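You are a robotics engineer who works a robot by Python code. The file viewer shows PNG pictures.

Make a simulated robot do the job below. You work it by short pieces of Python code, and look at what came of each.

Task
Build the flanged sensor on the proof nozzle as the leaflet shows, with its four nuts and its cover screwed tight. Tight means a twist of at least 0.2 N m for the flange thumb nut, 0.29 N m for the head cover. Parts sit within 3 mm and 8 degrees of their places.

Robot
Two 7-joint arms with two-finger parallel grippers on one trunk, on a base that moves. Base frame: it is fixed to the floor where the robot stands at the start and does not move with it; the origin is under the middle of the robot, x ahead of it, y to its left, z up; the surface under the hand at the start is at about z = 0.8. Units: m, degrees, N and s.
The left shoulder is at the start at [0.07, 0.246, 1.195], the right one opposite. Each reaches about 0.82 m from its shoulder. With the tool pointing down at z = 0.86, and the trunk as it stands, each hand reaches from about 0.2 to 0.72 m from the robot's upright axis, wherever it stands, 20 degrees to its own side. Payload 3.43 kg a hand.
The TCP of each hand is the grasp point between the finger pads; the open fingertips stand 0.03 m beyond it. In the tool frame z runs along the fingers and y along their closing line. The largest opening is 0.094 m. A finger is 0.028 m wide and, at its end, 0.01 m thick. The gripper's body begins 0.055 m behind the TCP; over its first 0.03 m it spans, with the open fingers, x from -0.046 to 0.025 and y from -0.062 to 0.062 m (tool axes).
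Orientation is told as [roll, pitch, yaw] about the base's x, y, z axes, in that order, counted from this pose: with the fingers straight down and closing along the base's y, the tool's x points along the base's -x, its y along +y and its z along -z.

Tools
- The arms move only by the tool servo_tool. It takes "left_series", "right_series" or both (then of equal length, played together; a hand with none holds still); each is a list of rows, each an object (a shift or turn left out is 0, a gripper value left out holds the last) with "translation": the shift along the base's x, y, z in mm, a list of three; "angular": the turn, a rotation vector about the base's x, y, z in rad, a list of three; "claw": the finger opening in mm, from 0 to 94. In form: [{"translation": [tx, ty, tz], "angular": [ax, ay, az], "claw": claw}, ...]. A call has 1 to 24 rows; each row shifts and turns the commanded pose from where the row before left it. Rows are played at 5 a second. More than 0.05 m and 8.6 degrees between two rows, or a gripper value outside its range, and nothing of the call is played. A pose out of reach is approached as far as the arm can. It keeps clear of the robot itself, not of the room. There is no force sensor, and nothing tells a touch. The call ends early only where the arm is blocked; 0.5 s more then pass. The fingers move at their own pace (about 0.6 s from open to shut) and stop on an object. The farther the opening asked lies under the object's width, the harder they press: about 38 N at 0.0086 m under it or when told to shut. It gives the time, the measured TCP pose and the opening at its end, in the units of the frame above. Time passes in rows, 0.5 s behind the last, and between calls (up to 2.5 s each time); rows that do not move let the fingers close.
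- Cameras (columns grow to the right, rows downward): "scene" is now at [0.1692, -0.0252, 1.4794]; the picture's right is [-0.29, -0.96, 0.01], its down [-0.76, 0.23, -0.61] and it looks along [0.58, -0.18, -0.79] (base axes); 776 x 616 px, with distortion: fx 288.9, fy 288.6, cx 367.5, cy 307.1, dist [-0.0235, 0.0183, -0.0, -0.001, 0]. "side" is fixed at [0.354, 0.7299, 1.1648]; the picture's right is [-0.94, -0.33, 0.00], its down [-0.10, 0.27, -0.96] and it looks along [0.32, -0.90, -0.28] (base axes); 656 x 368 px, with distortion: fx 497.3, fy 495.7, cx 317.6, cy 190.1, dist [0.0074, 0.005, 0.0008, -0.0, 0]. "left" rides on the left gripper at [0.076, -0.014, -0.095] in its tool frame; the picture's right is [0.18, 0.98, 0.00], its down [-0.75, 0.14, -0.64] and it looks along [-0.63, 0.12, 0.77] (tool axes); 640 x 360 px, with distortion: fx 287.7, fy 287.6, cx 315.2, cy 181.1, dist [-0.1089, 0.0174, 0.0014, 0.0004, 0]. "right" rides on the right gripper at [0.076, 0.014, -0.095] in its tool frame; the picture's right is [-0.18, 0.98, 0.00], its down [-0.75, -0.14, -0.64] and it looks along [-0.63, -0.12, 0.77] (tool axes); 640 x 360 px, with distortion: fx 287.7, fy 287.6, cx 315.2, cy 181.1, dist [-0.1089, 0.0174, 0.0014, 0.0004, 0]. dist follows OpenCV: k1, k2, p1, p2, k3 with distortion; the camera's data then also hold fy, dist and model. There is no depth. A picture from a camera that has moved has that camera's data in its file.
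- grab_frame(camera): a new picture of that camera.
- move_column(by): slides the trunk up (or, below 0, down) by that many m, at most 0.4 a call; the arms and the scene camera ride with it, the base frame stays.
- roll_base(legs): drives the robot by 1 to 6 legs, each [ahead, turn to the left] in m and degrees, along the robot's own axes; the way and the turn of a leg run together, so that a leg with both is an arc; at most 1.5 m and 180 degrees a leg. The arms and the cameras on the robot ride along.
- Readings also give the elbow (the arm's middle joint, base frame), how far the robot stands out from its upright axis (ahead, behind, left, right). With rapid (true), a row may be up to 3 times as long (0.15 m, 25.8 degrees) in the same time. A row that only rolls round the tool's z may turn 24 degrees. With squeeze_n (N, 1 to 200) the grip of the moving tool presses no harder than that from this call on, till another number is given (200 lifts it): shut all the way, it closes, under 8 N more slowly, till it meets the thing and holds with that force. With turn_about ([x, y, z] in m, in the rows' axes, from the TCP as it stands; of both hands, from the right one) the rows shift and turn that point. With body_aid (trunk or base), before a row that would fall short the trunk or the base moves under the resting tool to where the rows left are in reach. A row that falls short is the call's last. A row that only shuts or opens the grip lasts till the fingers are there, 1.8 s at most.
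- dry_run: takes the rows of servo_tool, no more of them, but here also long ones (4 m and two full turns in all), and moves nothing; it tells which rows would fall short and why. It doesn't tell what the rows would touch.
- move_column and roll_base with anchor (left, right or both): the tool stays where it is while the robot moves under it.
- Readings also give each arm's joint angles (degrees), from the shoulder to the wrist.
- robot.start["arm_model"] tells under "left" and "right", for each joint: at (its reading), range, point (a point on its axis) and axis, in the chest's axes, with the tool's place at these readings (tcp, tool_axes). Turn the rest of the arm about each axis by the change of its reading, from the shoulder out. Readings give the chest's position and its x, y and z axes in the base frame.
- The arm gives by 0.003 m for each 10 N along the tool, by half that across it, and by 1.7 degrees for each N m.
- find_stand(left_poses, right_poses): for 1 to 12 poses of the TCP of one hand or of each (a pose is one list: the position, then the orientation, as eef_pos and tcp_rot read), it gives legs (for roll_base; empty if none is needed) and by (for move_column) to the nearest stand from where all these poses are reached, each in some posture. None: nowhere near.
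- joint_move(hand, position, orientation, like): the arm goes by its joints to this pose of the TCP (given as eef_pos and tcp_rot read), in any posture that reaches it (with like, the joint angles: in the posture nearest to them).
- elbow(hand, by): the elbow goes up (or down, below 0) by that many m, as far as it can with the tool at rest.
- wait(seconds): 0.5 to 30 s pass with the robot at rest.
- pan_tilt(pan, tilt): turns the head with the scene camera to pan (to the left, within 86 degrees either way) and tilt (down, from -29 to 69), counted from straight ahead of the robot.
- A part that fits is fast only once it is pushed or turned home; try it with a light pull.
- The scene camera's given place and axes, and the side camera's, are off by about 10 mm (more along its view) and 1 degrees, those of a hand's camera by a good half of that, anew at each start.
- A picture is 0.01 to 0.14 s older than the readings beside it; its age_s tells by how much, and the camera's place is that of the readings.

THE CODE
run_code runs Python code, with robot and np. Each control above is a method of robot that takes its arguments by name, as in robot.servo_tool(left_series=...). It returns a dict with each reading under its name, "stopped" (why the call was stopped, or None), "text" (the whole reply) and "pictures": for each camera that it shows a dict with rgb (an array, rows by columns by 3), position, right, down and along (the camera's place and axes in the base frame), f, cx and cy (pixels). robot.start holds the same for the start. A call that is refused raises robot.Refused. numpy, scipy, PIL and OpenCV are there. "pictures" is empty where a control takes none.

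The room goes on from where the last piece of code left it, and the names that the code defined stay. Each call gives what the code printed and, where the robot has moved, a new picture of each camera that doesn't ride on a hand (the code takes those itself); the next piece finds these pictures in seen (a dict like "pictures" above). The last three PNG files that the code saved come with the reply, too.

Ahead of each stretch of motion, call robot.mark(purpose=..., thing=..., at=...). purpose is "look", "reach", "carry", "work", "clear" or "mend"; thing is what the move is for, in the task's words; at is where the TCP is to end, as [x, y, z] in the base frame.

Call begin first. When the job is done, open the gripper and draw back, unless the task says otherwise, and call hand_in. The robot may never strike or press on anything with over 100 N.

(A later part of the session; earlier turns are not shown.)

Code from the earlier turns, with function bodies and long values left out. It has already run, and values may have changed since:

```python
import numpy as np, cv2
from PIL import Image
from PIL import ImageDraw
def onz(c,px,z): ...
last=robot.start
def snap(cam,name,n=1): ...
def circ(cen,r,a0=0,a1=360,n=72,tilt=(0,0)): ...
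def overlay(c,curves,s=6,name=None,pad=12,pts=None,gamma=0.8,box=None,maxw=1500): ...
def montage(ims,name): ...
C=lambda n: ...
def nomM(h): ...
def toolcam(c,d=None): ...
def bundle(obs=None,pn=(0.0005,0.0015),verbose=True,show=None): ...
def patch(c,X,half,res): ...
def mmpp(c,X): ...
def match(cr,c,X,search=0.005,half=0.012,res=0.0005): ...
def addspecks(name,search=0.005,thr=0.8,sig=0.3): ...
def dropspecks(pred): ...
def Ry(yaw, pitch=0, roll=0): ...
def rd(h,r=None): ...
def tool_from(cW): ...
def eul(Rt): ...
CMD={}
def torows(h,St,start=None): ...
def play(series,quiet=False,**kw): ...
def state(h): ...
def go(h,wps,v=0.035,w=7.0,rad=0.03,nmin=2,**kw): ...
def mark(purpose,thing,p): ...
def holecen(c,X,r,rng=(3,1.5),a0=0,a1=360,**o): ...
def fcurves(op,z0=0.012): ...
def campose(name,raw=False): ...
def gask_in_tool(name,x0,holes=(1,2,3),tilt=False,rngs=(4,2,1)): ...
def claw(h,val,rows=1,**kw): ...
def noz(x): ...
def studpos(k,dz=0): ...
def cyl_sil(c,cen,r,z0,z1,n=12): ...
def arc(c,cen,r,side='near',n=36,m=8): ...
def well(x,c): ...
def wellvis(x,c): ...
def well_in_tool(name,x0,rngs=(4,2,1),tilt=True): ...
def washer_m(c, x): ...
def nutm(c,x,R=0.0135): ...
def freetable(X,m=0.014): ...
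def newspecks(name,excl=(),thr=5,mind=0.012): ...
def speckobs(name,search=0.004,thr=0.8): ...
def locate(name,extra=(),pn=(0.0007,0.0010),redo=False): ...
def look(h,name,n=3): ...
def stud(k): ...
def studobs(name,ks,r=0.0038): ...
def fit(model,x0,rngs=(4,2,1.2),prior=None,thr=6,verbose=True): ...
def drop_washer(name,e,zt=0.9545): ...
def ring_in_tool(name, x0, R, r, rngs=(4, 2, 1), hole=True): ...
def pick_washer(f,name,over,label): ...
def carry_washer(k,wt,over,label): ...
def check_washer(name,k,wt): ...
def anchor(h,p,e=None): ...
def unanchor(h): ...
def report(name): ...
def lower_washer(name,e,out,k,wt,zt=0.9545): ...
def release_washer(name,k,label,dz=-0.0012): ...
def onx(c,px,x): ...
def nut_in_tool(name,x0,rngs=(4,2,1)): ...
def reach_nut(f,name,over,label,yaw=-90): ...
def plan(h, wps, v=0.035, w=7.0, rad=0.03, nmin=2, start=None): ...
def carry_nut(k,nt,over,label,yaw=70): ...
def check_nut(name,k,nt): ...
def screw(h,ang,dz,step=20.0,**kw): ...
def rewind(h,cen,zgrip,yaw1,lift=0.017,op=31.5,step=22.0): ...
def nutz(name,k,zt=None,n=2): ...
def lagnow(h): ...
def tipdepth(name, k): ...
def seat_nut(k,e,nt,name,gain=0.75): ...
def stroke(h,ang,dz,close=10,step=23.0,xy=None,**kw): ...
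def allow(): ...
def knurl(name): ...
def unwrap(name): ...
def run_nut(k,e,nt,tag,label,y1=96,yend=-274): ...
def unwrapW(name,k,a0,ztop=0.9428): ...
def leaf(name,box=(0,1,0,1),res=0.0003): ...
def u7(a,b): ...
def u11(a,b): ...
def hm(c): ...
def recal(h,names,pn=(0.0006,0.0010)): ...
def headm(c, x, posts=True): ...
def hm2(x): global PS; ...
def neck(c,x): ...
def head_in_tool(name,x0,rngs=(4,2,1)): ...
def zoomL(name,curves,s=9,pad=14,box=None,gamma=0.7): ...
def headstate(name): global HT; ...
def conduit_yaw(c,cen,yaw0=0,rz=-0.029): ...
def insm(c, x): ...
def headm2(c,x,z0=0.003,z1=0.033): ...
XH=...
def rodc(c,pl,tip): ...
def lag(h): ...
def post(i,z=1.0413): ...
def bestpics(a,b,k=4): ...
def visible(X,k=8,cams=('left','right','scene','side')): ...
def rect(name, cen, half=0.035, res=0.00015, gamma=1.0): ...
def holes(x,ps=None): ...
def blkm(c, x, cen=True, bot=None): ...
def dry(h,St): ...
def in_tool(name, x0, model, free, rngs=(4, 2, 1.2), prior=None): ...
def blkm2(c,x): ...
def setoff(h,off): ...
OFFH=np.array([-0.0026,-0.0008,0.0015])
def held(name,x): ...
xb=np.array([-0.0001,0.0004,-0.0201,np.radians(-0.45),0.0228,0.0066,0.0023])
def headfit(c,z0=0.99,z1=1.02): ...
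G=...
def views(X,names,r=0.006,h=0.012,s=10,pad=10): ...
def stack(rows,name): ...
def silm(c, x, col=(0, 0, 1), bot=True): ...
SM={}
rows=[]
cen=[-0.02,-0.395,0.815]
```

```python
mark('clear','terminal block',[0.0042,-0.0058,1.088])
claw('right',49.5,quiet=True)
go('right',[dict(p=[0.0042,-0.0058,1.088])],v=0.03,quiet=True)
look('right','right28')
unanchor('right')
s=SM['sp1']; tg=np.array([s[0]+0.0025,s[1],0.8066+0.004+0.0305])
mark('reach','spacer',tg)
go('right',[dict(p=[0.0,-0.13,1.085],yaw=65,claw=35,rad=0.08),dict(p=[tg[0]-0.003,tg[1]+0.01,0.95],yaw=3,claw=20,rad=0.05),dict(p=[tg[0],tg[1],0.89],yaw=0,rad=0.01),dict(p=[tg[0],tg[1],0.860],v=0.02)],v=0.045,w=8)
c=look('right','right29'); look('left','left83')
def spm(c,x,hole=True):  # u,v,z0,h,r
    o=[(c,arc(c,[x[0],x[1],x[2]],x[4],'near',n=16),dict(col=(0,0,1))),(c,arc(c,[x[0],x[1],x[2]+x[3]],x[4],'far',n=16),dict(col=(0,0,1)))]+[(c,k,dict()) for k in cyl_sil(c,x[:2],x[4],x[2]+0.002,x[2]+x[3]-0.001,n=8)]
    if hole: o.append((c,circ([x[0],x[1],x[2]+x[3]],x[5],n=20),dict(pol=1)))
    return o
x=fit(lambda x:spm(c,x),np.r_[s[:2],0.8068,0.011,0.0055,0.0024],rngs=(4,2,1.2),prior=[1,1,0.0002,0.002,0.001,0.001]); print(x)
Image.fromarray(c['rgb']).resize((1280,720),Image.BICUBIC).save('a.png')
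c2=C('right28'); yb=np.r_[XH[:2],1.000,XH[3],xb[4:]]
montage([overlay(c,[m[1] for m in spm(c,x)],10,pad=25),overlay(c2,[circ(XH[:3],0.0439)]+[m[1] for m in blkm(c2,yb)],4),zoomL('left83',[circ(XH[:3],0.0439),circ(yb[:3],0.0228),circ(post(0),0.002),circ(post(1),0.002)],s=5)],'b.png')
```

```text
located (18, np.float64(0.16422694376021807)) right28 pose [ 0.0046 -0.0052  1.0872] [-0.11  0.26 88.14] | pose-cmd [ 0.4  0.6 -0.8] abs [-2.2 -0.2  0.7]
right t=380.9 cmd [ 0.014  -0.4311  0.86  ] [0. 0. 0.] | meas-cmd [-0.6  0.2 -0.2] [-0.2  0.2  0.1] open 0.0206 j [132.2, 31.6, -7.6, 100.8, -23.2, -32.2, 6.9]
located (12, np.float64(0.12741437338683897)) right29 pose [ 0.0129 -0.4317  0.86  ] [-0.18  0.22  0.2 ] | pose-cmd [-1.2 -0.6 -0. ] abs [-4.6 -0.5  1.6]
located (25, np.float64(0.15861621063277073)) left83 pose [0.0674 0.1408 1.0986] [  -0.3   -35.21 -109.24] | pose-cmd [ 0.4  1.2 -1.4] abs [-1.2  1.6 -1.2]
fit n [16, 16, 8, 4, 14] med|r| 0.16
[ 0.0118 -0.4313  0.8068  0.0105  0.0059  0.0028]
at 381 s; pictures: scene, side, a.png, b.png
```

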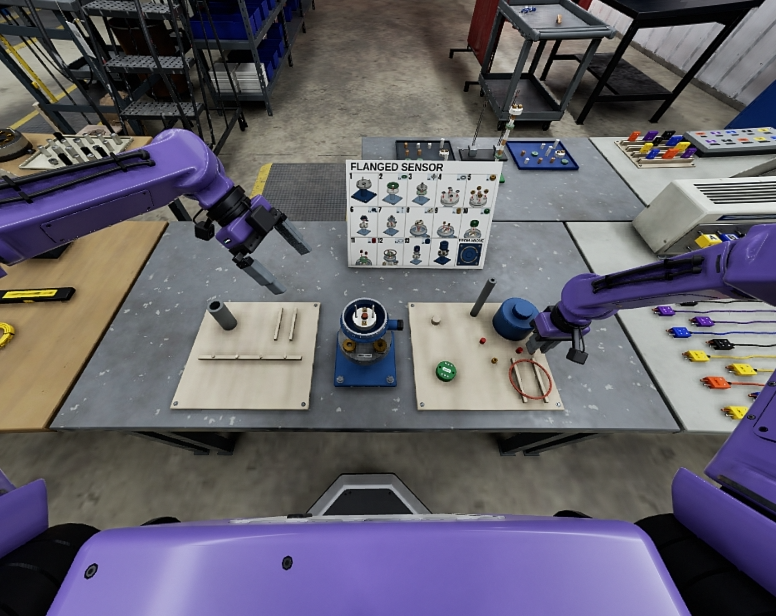

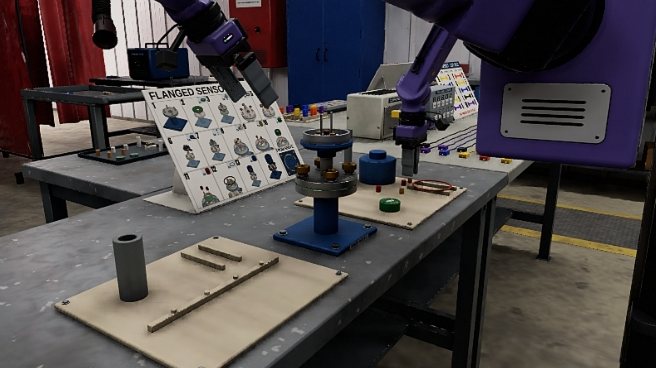

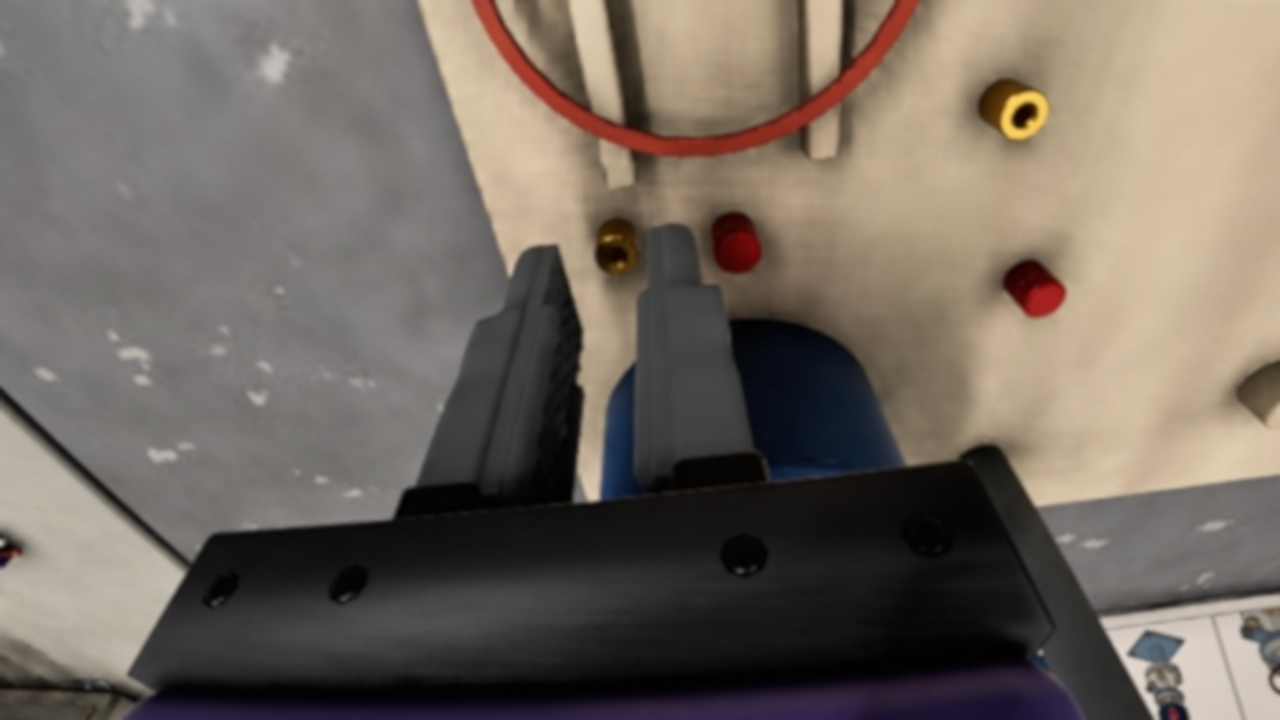

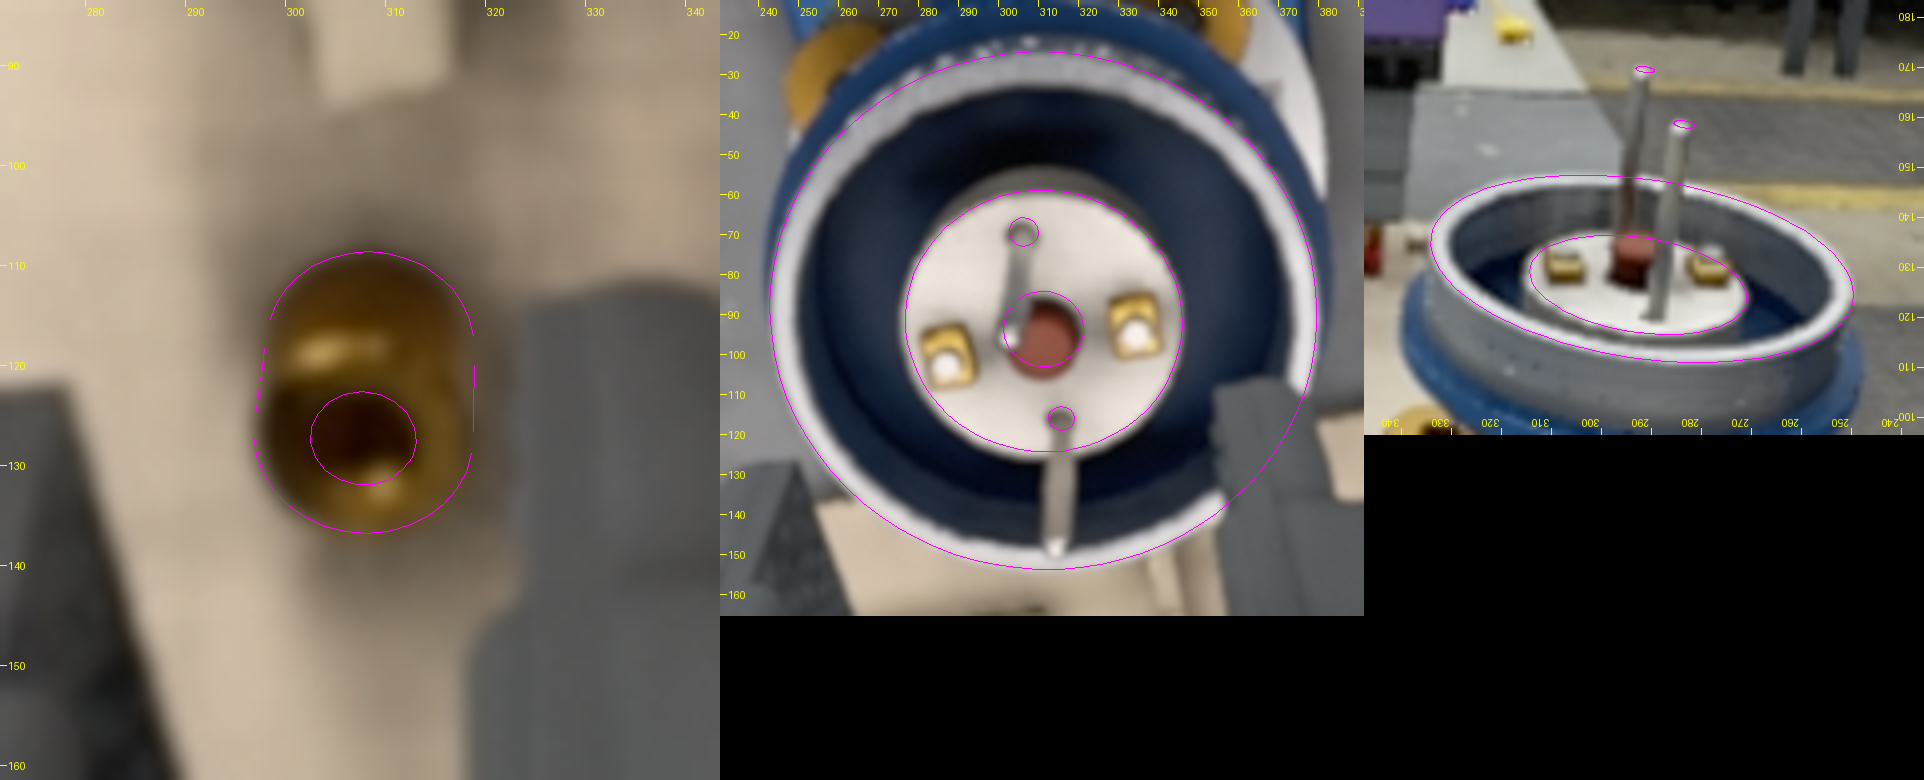

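```python
p,e=campose('right29'); anchor('right',p,e); XS=x.copy()
go('right',[dict(p=[XS[0]+0.0023,XS[1],0.8408],e=[0,0,0])],v=0.012)
c=look('right','right30')
x=fit(lambda x:spm(c,x),XS,rngs=(3,2,1.2),prior=[1,1,0.0002,0.002,0.001,0.001]); print(x)
i0=overlay(c,[m[1] for m in spm(c,x)],10,pad=25)
claw('right',0,squeeze_n=20)
c=look('right','right31'); p,e=campose('right31')
def spm_in(c,x):
    o=[(c,arc(c,[x[0],x[1],x[2]],x[4],'near',n=16,m=25),dict(col=(0,0,1))),(c,circ([x[0],x[1],x[2]+x[3]],x[5],n=20),dict(pol=1))]
    return o
xs,cw=in_tool('right31',[0,-0.0023,0.8068-p[2],0.0105,0.0057,0.0027],spm_in,[0,1],rngs=(3,2,1.2)); print(xs)
montage([i0,overlay(cw,[m[1] for m in spm(cw,xs)],10,pad=25)],'a.png')
```

```text
right t=382.0 cmd [ 0.0141 -0.4313  0.8408] [0. 0. 0.] | meas-cmd [ 1.6 -0.1 -1.7] [ 0.1  0.1 -0.3] open 0.0206 j [128.0, 32.0, -6.2, 98.3, -23.0, -30.7, 6.5]
located (9, np.float64(0.11700047841355529)) right30 pose [ 0.0149 -0.4319  0.84  ] [ 0.02  0.22 -0.4 ] | pose-cmd [ 0.8 -0.6 -0.8] abs [-3.7 -1.2  0.7]
fit n [12, 5, 5, 8, 16] med|r| 0.15
[ 0.012  -0.4314  0.8068  0.0101  0.0061  0.0025]
right t=383.2 cmd [ 0.0141 -0.4313  0.8408] [0. 0. 0.] | meas-cmd [ 1.5 -0.3 -1.7] [ 0.   0.  -0.2] open 0.0112 j [128.1, 32.2, -6.2, 98.5, -23.2, -30.4, 6.1]
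located (10, np.float64(0.1721087984929281)) right31 pose [ 0.0152 -0.4315  0.8399] [ 0.    0.11 -0.09] | pose-cmd [ 1.1 -0.2 -0.9] abs [-3.5 -0.8  0.6]
fit n [10, 6] med|r| 0.10
[ 0.0001 -0.0035 -0.0331  0.0105  0.0057  0.0027]
at 383 s; pictures: scene, side, a.png
```

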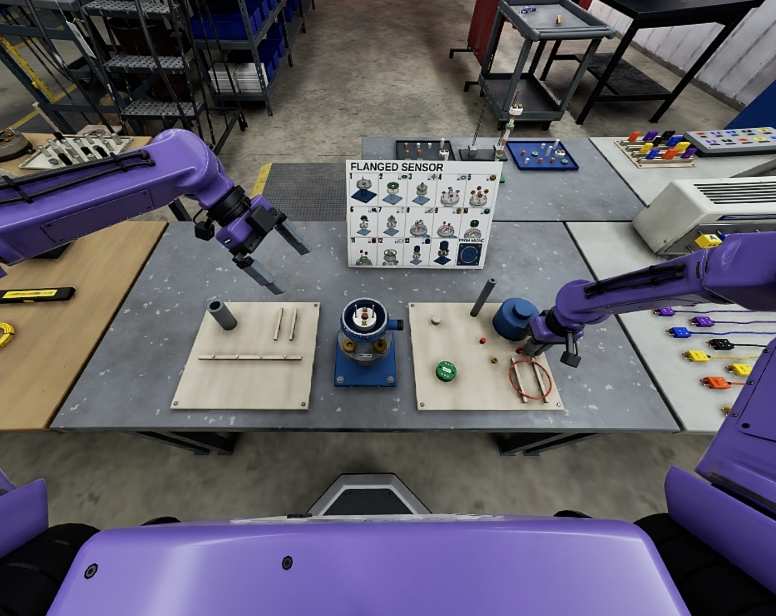

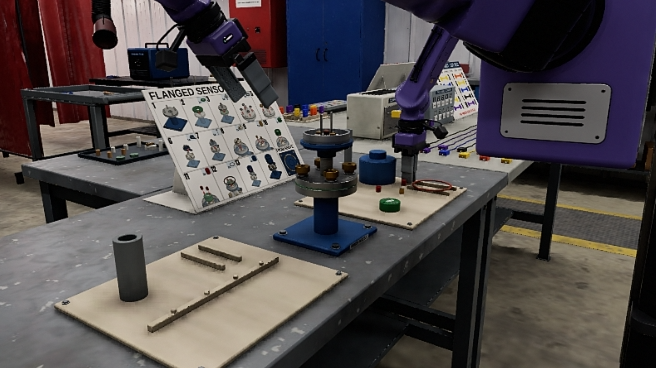

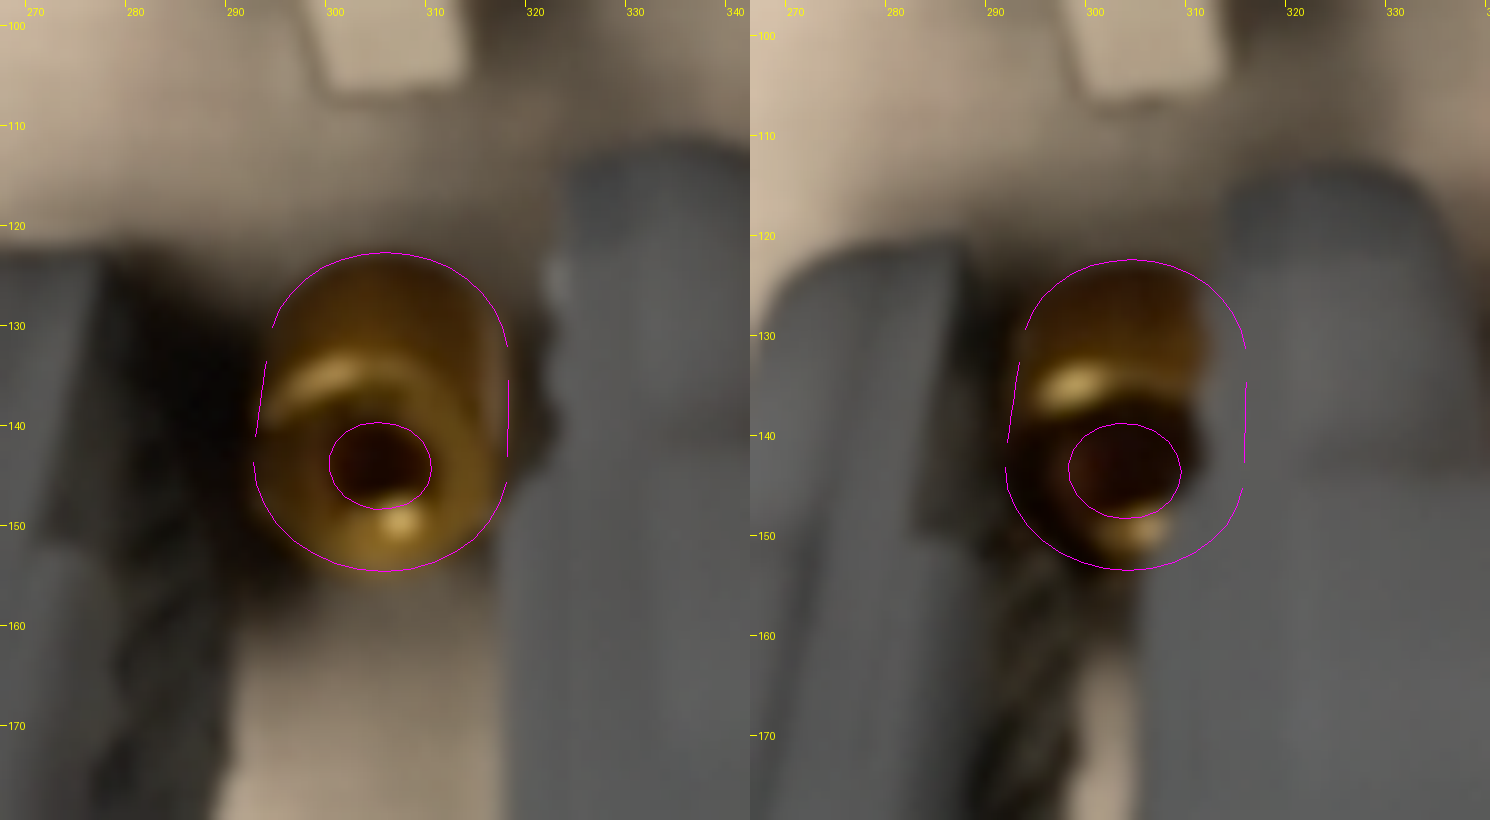

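```python
for n in ['right21','right28']:
    c=C(n); q0=onz(c,holecen(c,post(0,1.0393),0.002,rng=(3,1.5),a0=20,a1=160)[0],1.0393); print(n,'tip0',q0,'rim',headfit(c))
def postfit(names):
    cs=[C(n) for n in names]
    def model(x):
        o=[]
        for c in cs:
            for i in(0,1):
                zz=(1.018,1.037) if c['cam']=='left' else ((1.012,1.036) if i==0 else (1.003,1.025))
                o+=[(c,k,{}) for k in cyl_sil(c,x[2*i:2*i+2],0.002,*zz,n=12)]
        return o
    return fit(model,np.r_[post(0)[:2],post(1)[:2]],rngs=(2,1),prior=[1,0.0003,1,0.0003])
print(postfit(['right28']),postfit(['left83']),postfit(['left78']))
xs=np.array([0.0,-0.0033,-0.0331,0.0105,0.006,0.0025])
setoff('right',OFFH); p0=CMD['right']['p'].copy()
P0=np.array([0.0036,0.0100]); P1=np.array([0.0024,-0.0230])
R88=Ry(88.1)@Ry(90).T
tg=np.r_[P0-(R88@xs[:3])[:2],1.0785]; print(tg)
mark('carry','spacer',[tg[0],tg[1],1.034])
go('right',[dict(p=p0+[-0.001,0,0.085],rad=0.05,v=0.03),dict(p=[0.0,-0.16,1.105],yaw=62,rad=0.09),dict(p=[tg[0],tg[1],1.102],yaw=88.1,rad=0.012),dict(p=tg,v=0.012)],v=0.045,w=8)
c=look('right','right32'); cl=look('left','left84'); snap('side','side14',3)
def heldp(name,x):
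    p,e=campose(name); Rt=Ry(e[2],e[1],e[0])@Ry(90).T; y=np.array(x,float); y[:3]=p+Rt@x[:3]; return y
y=heldp('right32',xs); print('spacer',y,'rim',headfit(c))
def showsp(nr,nl,y,P):
    c=C(nr); cl=C(nl)
    i1=overlay(c,[m[1] for m in spm(c,y)]+cyl_sil(c,P,0.002,1.0,1.04)+[circ([P[0],P[1],1.0393],0.002)],9,pad=25)
    i2=zoomL(nl,[circ(y[:3],y[4]),circ(y[:3]+[0,0,y[3]],y[4])]+cyl_sil(cl,P,0.002,1.0,1.04),s=12,pad=18)
    montage([i1,i2],'a.png')
showsp('right32','left84',y,P0)
```

```text
right21 tip0 [0.0046 0.0111 1.0393] rim [ 0.0031 -0.0065]
right28 tip0 [0.0042 0.0117 1.0393] rim [ 0.0034 -0.0062]
fit n [11, 12, 10, 12] med|r| 0.38
fit n [7, 11, 10, 6] med|r| 0.14
fit n [10, 11, 12, 12] med|r| 0.12
[ 0.0039  0.01    0.0026 -0.023 ] [ 0.0045  0.01    0.0033 -0.023 ] [ 0.0038  0.01    0.0031 -0.023 ]
[0.0037 0.0133 1.0785]
right t=387.1 cmd [0.0037 0.0133 1.0785] [ 0.   0.  88.1] | meas-cmd [1.9 1.9 0.3] [ 0.1  0.1 -0.4] open 0.0112 j [143.7, -0.9, 46.5, 95.2, -10.6, -70.7, -11.9]
located (31, np.float64(0.1561123491635987)) right32 pose [0.0034 0.0137 1.0791] [ 0.08  0.16 87.82] | pose-cmd [-0.3  0.4  0.6] abs [-2.9 -0.4  2.1]
located (26, np.float64(0.1479401355654837)) left84 pose [0.0673 0.1411 1.0986] [  -0.29  -35.22 -109.28] | pose-cmd [ 0.3  1.4 -1.4] abs [-1.3  1.8 -1.2]
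spacer [0.0033 0.0103 1.046  0.0105 0.006  0.0025] rim [ 0.0033 -0.0061]
at 387 s; pictures: scene, side, a.png
```

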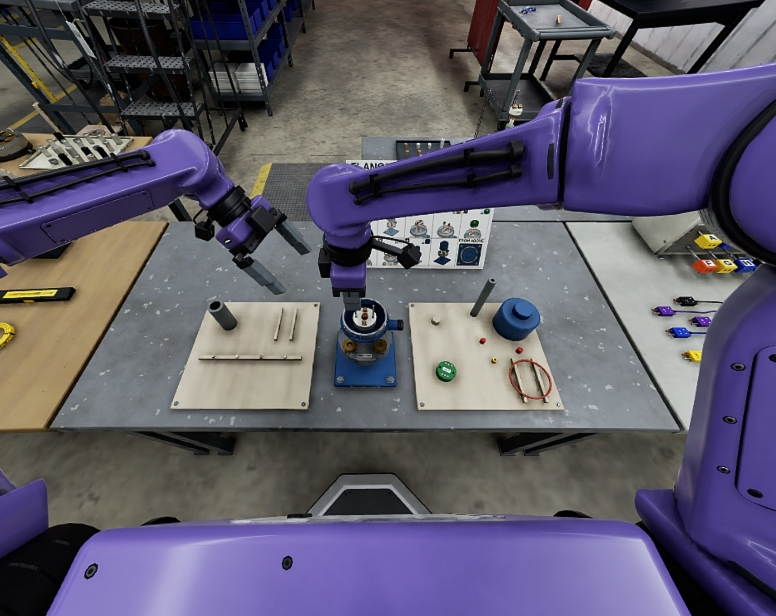

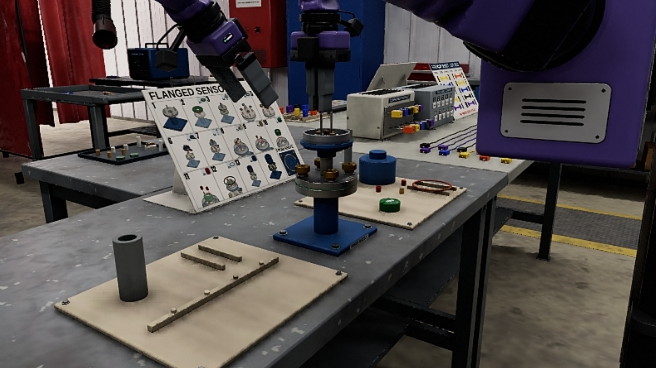

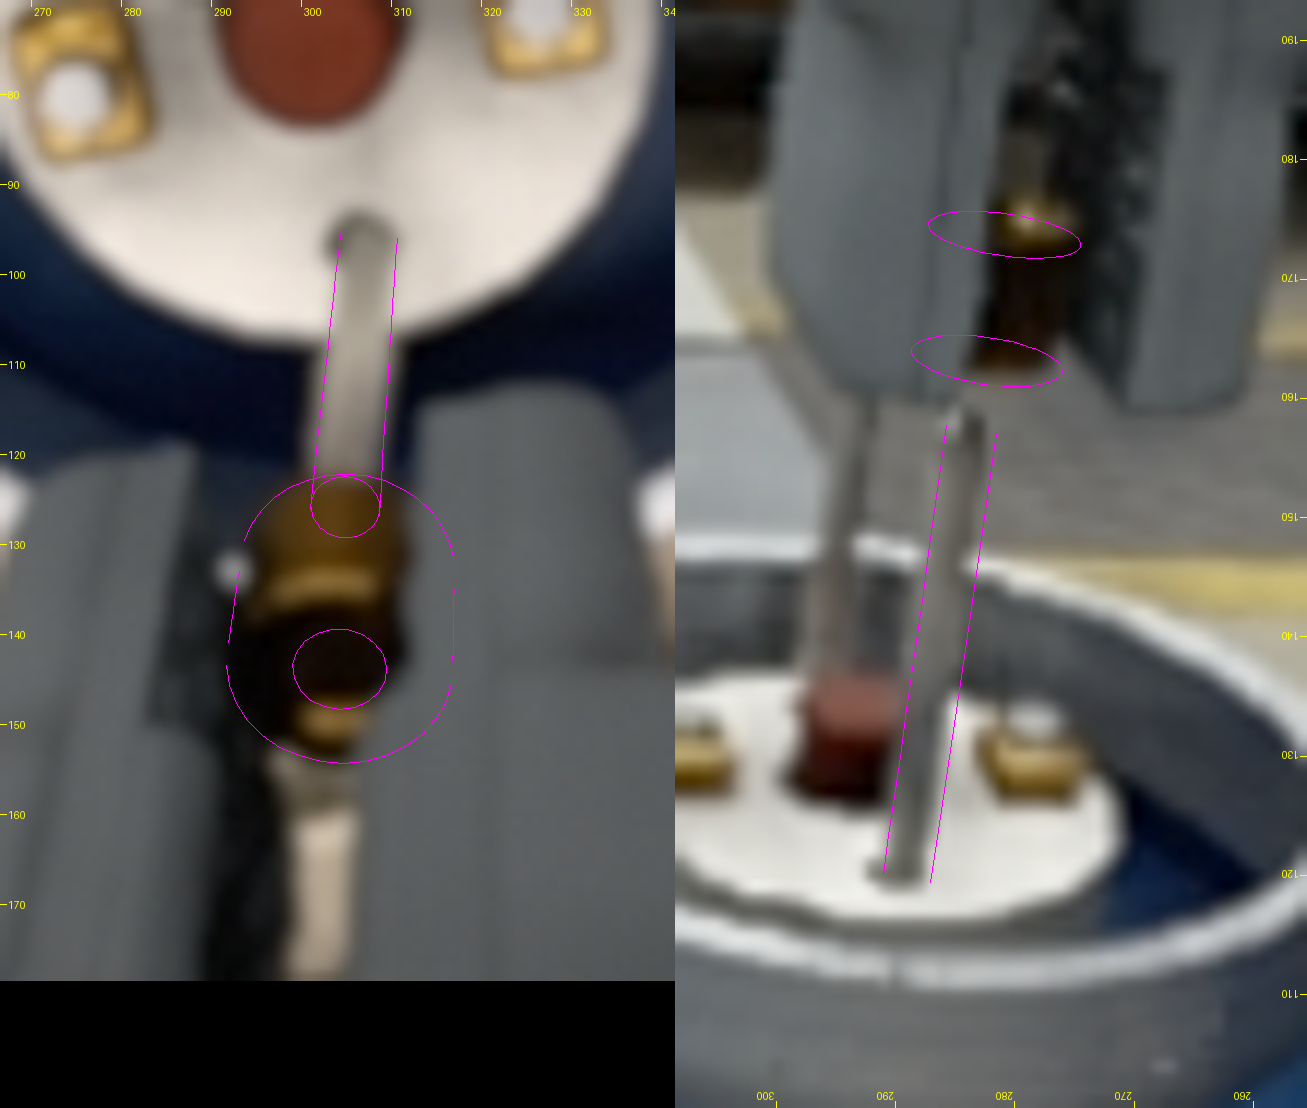

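```python
def zres(name): return (campose(name)[0][2]-CMD['right']['p'][2])*1e3
go('right',[dict(d=[0.0004,0.0,-0.003],rad=0.0005),dict(d=[0,0,-0.010])],v=0.003)
c=look('right','right33'); cl=look('left','left85')
y=heldp('right33',xs); print('spacer',y)
showsp('right33','left85',y,P0)
```

```text
right t=388.7 cmd [0.0041 0.0133 1.0655] [ 0.   0.  88.1] | meas-cmd [ 0.2 -0.3 -0.6] [ 0.   0.  -0.4] open 0.0112 j [142.8, -1.3, 45.7, 96.0, -12.0, -68.3, -12.3]
located (32, np.float64(0.21881315966639175)) right33 pose [0.0031 0.0131 1.0661] [ 0.    0.02 87.75] | pose-cmd [-1.  -0.2  0.6] abs [-3.6 -1.   2.1]
located (26, np.float64(0.1619608703742899)) left85 pose [0.0673 0.1414 1.0982] [  -0.28  -35.26 -109.24] | pose-cmd [ 0.3  1.8 -1.8] abs [-1.3  2.2 -1.6]
spacer [0.003  0.0098 1.033  0.0105 0.006  0.0025]
at 389 s; pictures: scene, side, a.png
```

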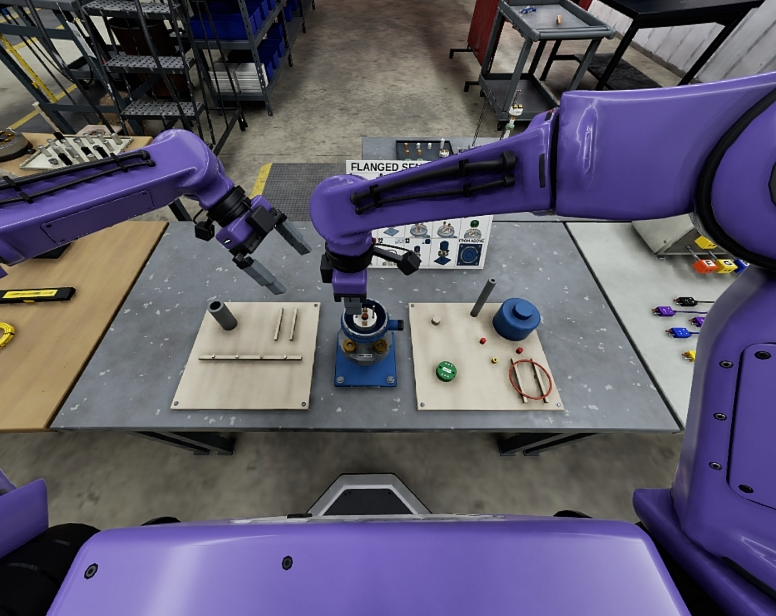

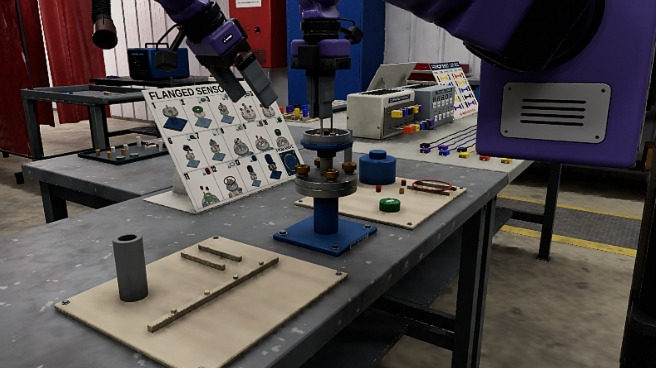

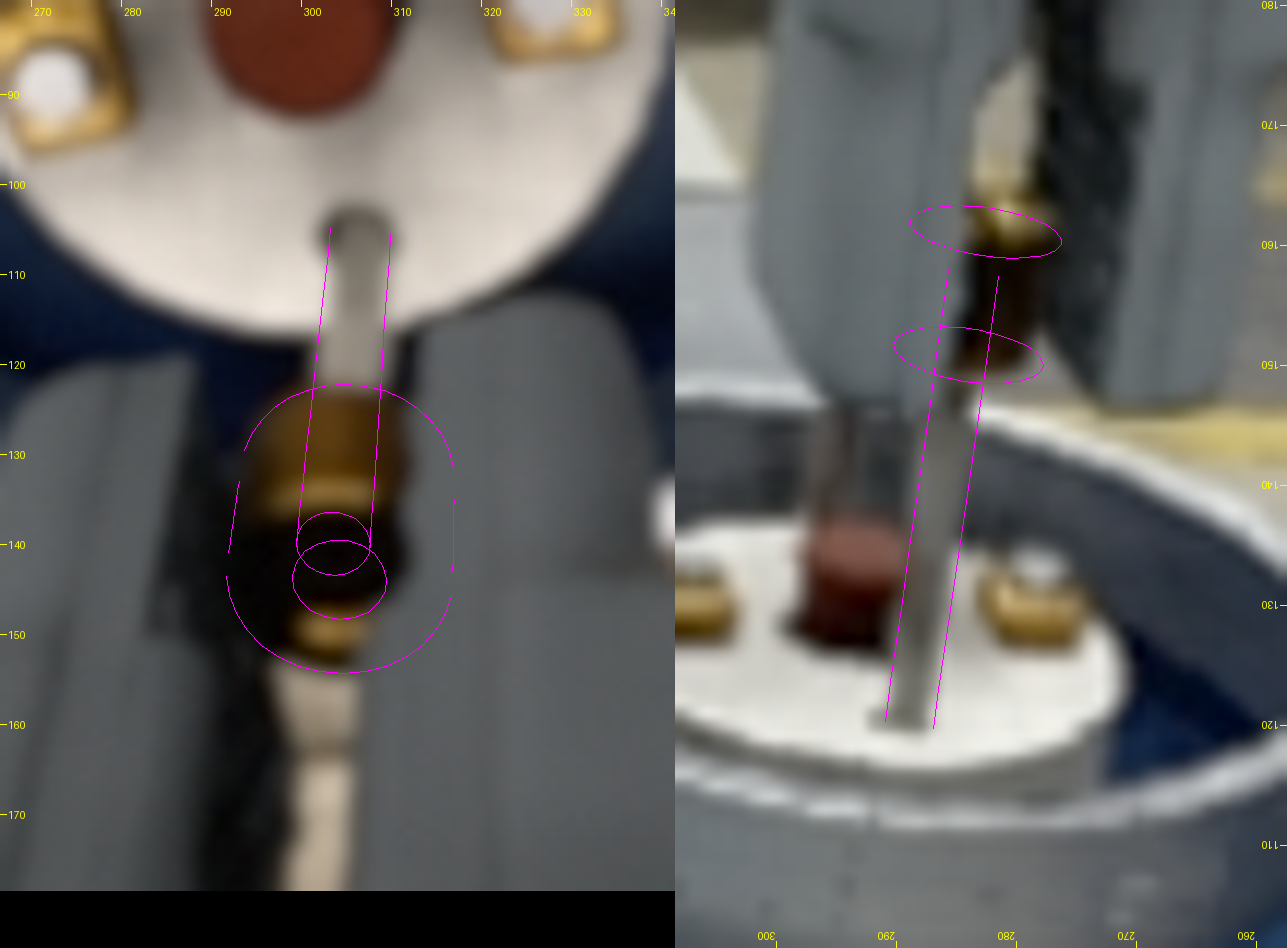

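```python
go('right',[dict(p=[0.0048,0.0138,1.038],rad=0.002),dict(p=[0.0048,0.0138,1.033],v=0.004)],v=0.011)
c=look('right','right34'); y=heldp('right34',xs); print('spacer',y)
assert y[2]<1.003
mark('clear','spacer',[0.0048,0.0138,1.088])
claw('right',16,quiet=True)
go('right',[dict(p=[0.0048,0.0138,1.088],claw=18)],v=0.03,quiet=True)
look('right','right35')
unanchor('right')
s=SM['sp0']; tg=np.array([s[0],s[1]-0.0028,0.8408])
mark('reach','spacer',tg)
go('right',[dict(p=[0.0,-0.12,1.085],claw=20,rad=0.08),dict(p=[tg[0],tg[1]+0.008,0.93],rad=0.04),dict(p=[tg[0],tg[1],0.885],rad=0.01),dict(p=[tg[0],tg[1],0.858],v=0.02)],v=0.045,w=8)
c=look('right','right36'); look('left','left86')
x=fit(lambda x:spm(c,x),np.r_[s[:2],0.8068,0.0105,0.006,0.0025],rngs=(4,2,1.2),prior=[1,1,0.0002,0.001,0.0005,0.0005]); print(x)
c2=C('right35'); ys=np.r_[P0,1.000,0.0105,0.006,0.0025]
montage([overlay(c,[m[1] for m in spm(c,x)],8,pad=25),overlay(c2,[circ(XH[:3],0.0439)]+[m[1] for m in spm(c2,ys)],4),zoomL('left86',[circ(XH[:3],0.0439),circ(ys[:3],0.006),circ(ys[:3]+[0,0,0.0105],0.006),circ(post(0),0.002),circ(post(1),0.002)],s=7)],'b.png')
```

```text
right t=390.2 cmd [0.0048 0.0138 1.033 ] [ 0.   0.  88.1] | meas-cmd [-0.3  1.5  0.8] [ 0.   0.  -0.4] open 0.0112 j [139.2, -2.6, 44.8, 96.4, -16.1, -64.0, -11.9]
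located (31, np.float64(0.19063599830818784)) right34 pose [0.0038 0.0143 1.0338] [ 0.04  0.15 87.75] | pose-cmd [-1.   0.5  0.8] abs [-3.6 -0.3  2.3]
spacer [0.0037 0.0109 1.0007 0.0105 0.006  0.0025]
located (32, np.float64(0.20156150075974444)) right35 pose [0.004  0.0144 1.0878] [ 0.06  0.34 87.84] | pose-cmd [-0.8  0.6 -0.2] abs [-3.4 -0.2  1.3]
right t=395.4 cmd [-0.011 -0.331  0.858] [ 0.   0.  88.1] | meas-cmd [ 0.5 -0.7  0.5] [ 0.2 -0.2 -0.2] open 0.02 j [131.6, 39.6, 9.0, 113.0, -59.8, -39.3, -37.8]
located (2, np.float64(0.1965115678688113)) right36 pose [-0.0097 -0.3314  0.8593] [ 0.15 -0.27 87.88] | pose-cmd [ 1.3 -0.4  1.3] abs [-2.1 -0.3  2.9]
located (16, np.float64(0.13846850538195593)) left86 pose [0.0676 0.1405 1.099 ] [  -0.35  -35.17 -109.27] | pose-cmd [ 0.6  0.9 -1. ] abs [-1.   1.3 -0.8]
fit n [16, 0, 6, 7, 20] med|r| 0.10
[-0.0108 -0.328   0.8068  0.0115  0.0057  0.0029]
at 395 s; pictures: scene, side
```

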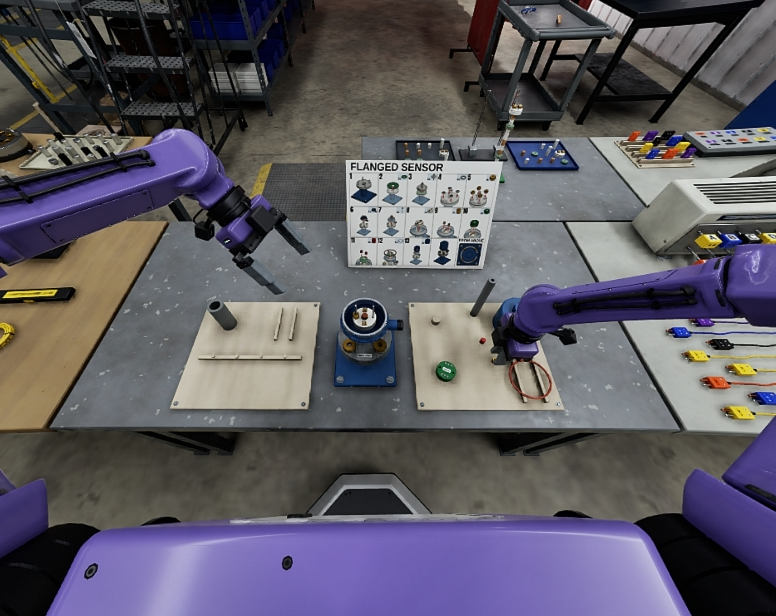

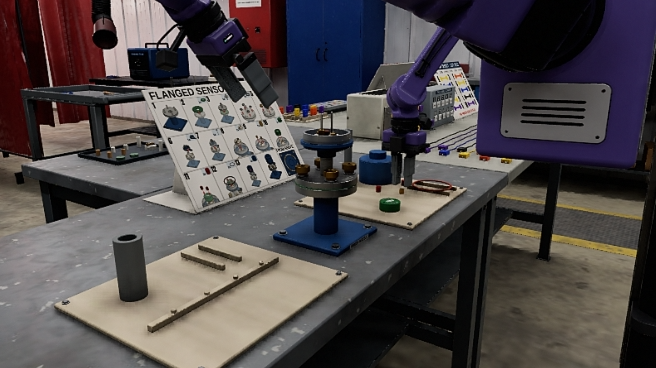

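```python
def montage(ims,name): stack([ims],name)
montage([overlay(c,[m[1] for m in spm(c,x)],8,pad=25),overlay(c2,[circ(XH[:3],0.0439)]+[m[1] for m in spm(c2,ys)],4),zoomL('left86',[circ(XH[:3],0.0439),circ(ys[:3],0.006),circ(ys[:3]+[0,0,0.0105],0.006),circ(post(0),0.002),circ(post(1),0.002)],s=7)],'b.png')
```

```text
at 395 s; pictures: b.png
```

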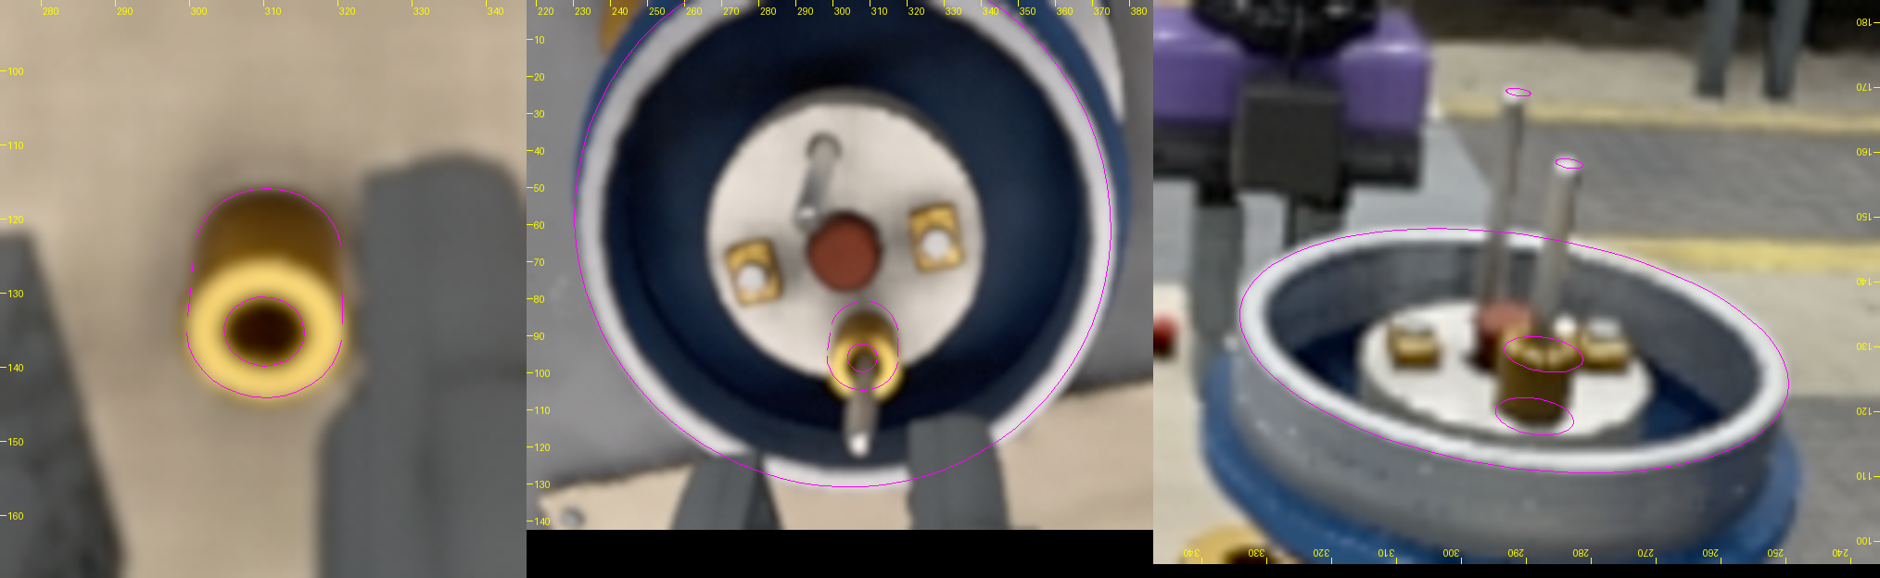

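```python
p,e=campose('right36'); anchor('right',p,e); XS=x.copy()
go('right',[dict(p=[XS[0],XS[1]-0.0028,0.8408],e=[0,0,88.1])],v=0.012)
c=look('right','right37')
x=fit(lambda x:spm(c,x),XS,rngs=(3,2,1.2),prior=[1,1,0.0002,0.001,0.0005,0.0005]); print(x)
i0=overlay(c,[m[1] for m in spm(c,x)],10,pad=25)
claw('right',0,squeeze_n=20)
c=look('right','right38'); p,e=campose('right38')
xs,cw=in_tool('right38',[0,x[1]-p[1],0.8068-p[2],0.0112,0.0057,0.0027],spm_in,[0,1],rngs=(3,2,1.2)); print(xs,x[:2]-p[:2])
montage([i0,overlay(cw,[m[1] for m in spm(cw,xs)],10,pad=25)],'b.png')
assert 0.0105<last['right_opening']<0.012
xs=np.r_[0,0.5*(xs[1]+x[1]-p[1]),xs[2],0.0112,0.006,0.0025]
OFFH=np.array([-0.0032,-0.0006,0.0018]); setoff('right',OFFH); p0=CMD['right']['p'].copy()
P1=np.array([0.0026,-0.0227])
tg=np.r_[P1-(R88@xs[:3])[:2],1.0785]; print(tg)
mark('carry','spacer',[tg[0],tg[1],1.034])
go('right',[dict(p=p0+[0,0,0.085],rad=0.05,v=0.03),dict(p=[0.0,-0.15,1.10],rad=0.09),dict(p=[tg[0],tg[1],1.100],rad=0.012),dict(p=tg,v=0.012)],v=0.045,w=8)
c=look('right','right39'); cl=look('left','left87')
y=heldp('right39',xs); print('spacer',y,'rim',headfit(c))
showsp('right39','left87',y,P1)
```

```text
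right t=396.5 cmd [-0.0108 -0.3308  0.8408] [ 0.   0.  88.1] | meas-cmd [ 0.5 -0.1 -0.2] [ 0.3 -0.2 -0.2] open 0.02 j [127.9, 38.2, 9.3, 111.5, -61.5, -36.3, -37.4]
located (1, np.float64(0.29877233022914623)) right37 pose [-0.0102 -0.3305  0.8402] [ 0.14 -0.07 87.9 ] | pose-cmd [ 0.5  0.3 -0.6] abs [-1.6  0.   2.3]
fit n [16, 0, 4, 7, 20] med|r| 0.20
[-0.0105 -0.3286  0.8068  0.0124  0.0052  0.003 ]
right t=397.9 cmd [-0.0108 -0.3308  0.8408] [ 0.   0.  88.1] | meas-cmd [ 0.  -0.2 -0.2] [ 0.1  0.2 -0.1] open 0.0107 j [128.0, 37.6, 9.0, 111.6, -61.9, -36.0, -36.9]
located (0, 0) right38 pose [-0.0112 -0.3302  0.8374] [ 0.13  0.29 88.04] | pose-cmd [-0.4  0.6 -3.4] abs [-2.5  0.3 -0.6]
fit n [8, 6] med|r| 0.11
[ 0.0001  0.0013 -0.0306  0.0112  0.0057  0.0027] [0.0006 0.0016]
[ 0.0026 -0.0241  1.0785]
right t=401.8 cmd [ 0.0026 -0.0241  1.0785] [ 0.   0.  88.1] | meas-cmd [ 0.9 -0.8 -3.6] [0.  0.3 0. ] open 0.0107 j [145.8, 4.6, 43.7, 101.2, -13.3, -68.6, -14.6]
located (34, np.float64(0.1595849177606608)) right39 pose [ 0.0033 -0.0263  1.0758] [ 0.04  0.3  88.08] | pose-cmd [ 0.7 -2.1 -2.7] abs [-2.5 -2.7 -0.9]
located (20, np.float64(0.12250196384792303)) left87 pose [0.0673 0.1408 1.0988] [  -0.33  -35.2  -109.25] | pose-cmd [ 0.3  1.1 -1.2] abs [-1.3  1.5 -1. ]
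spacer [ 0.0033 -0.025   1.0452  0.0112  0.006   0.0025] rim [ 0.0032 -0.0065]
at 402 s; pictures: scene, side, b.png, a.png
```

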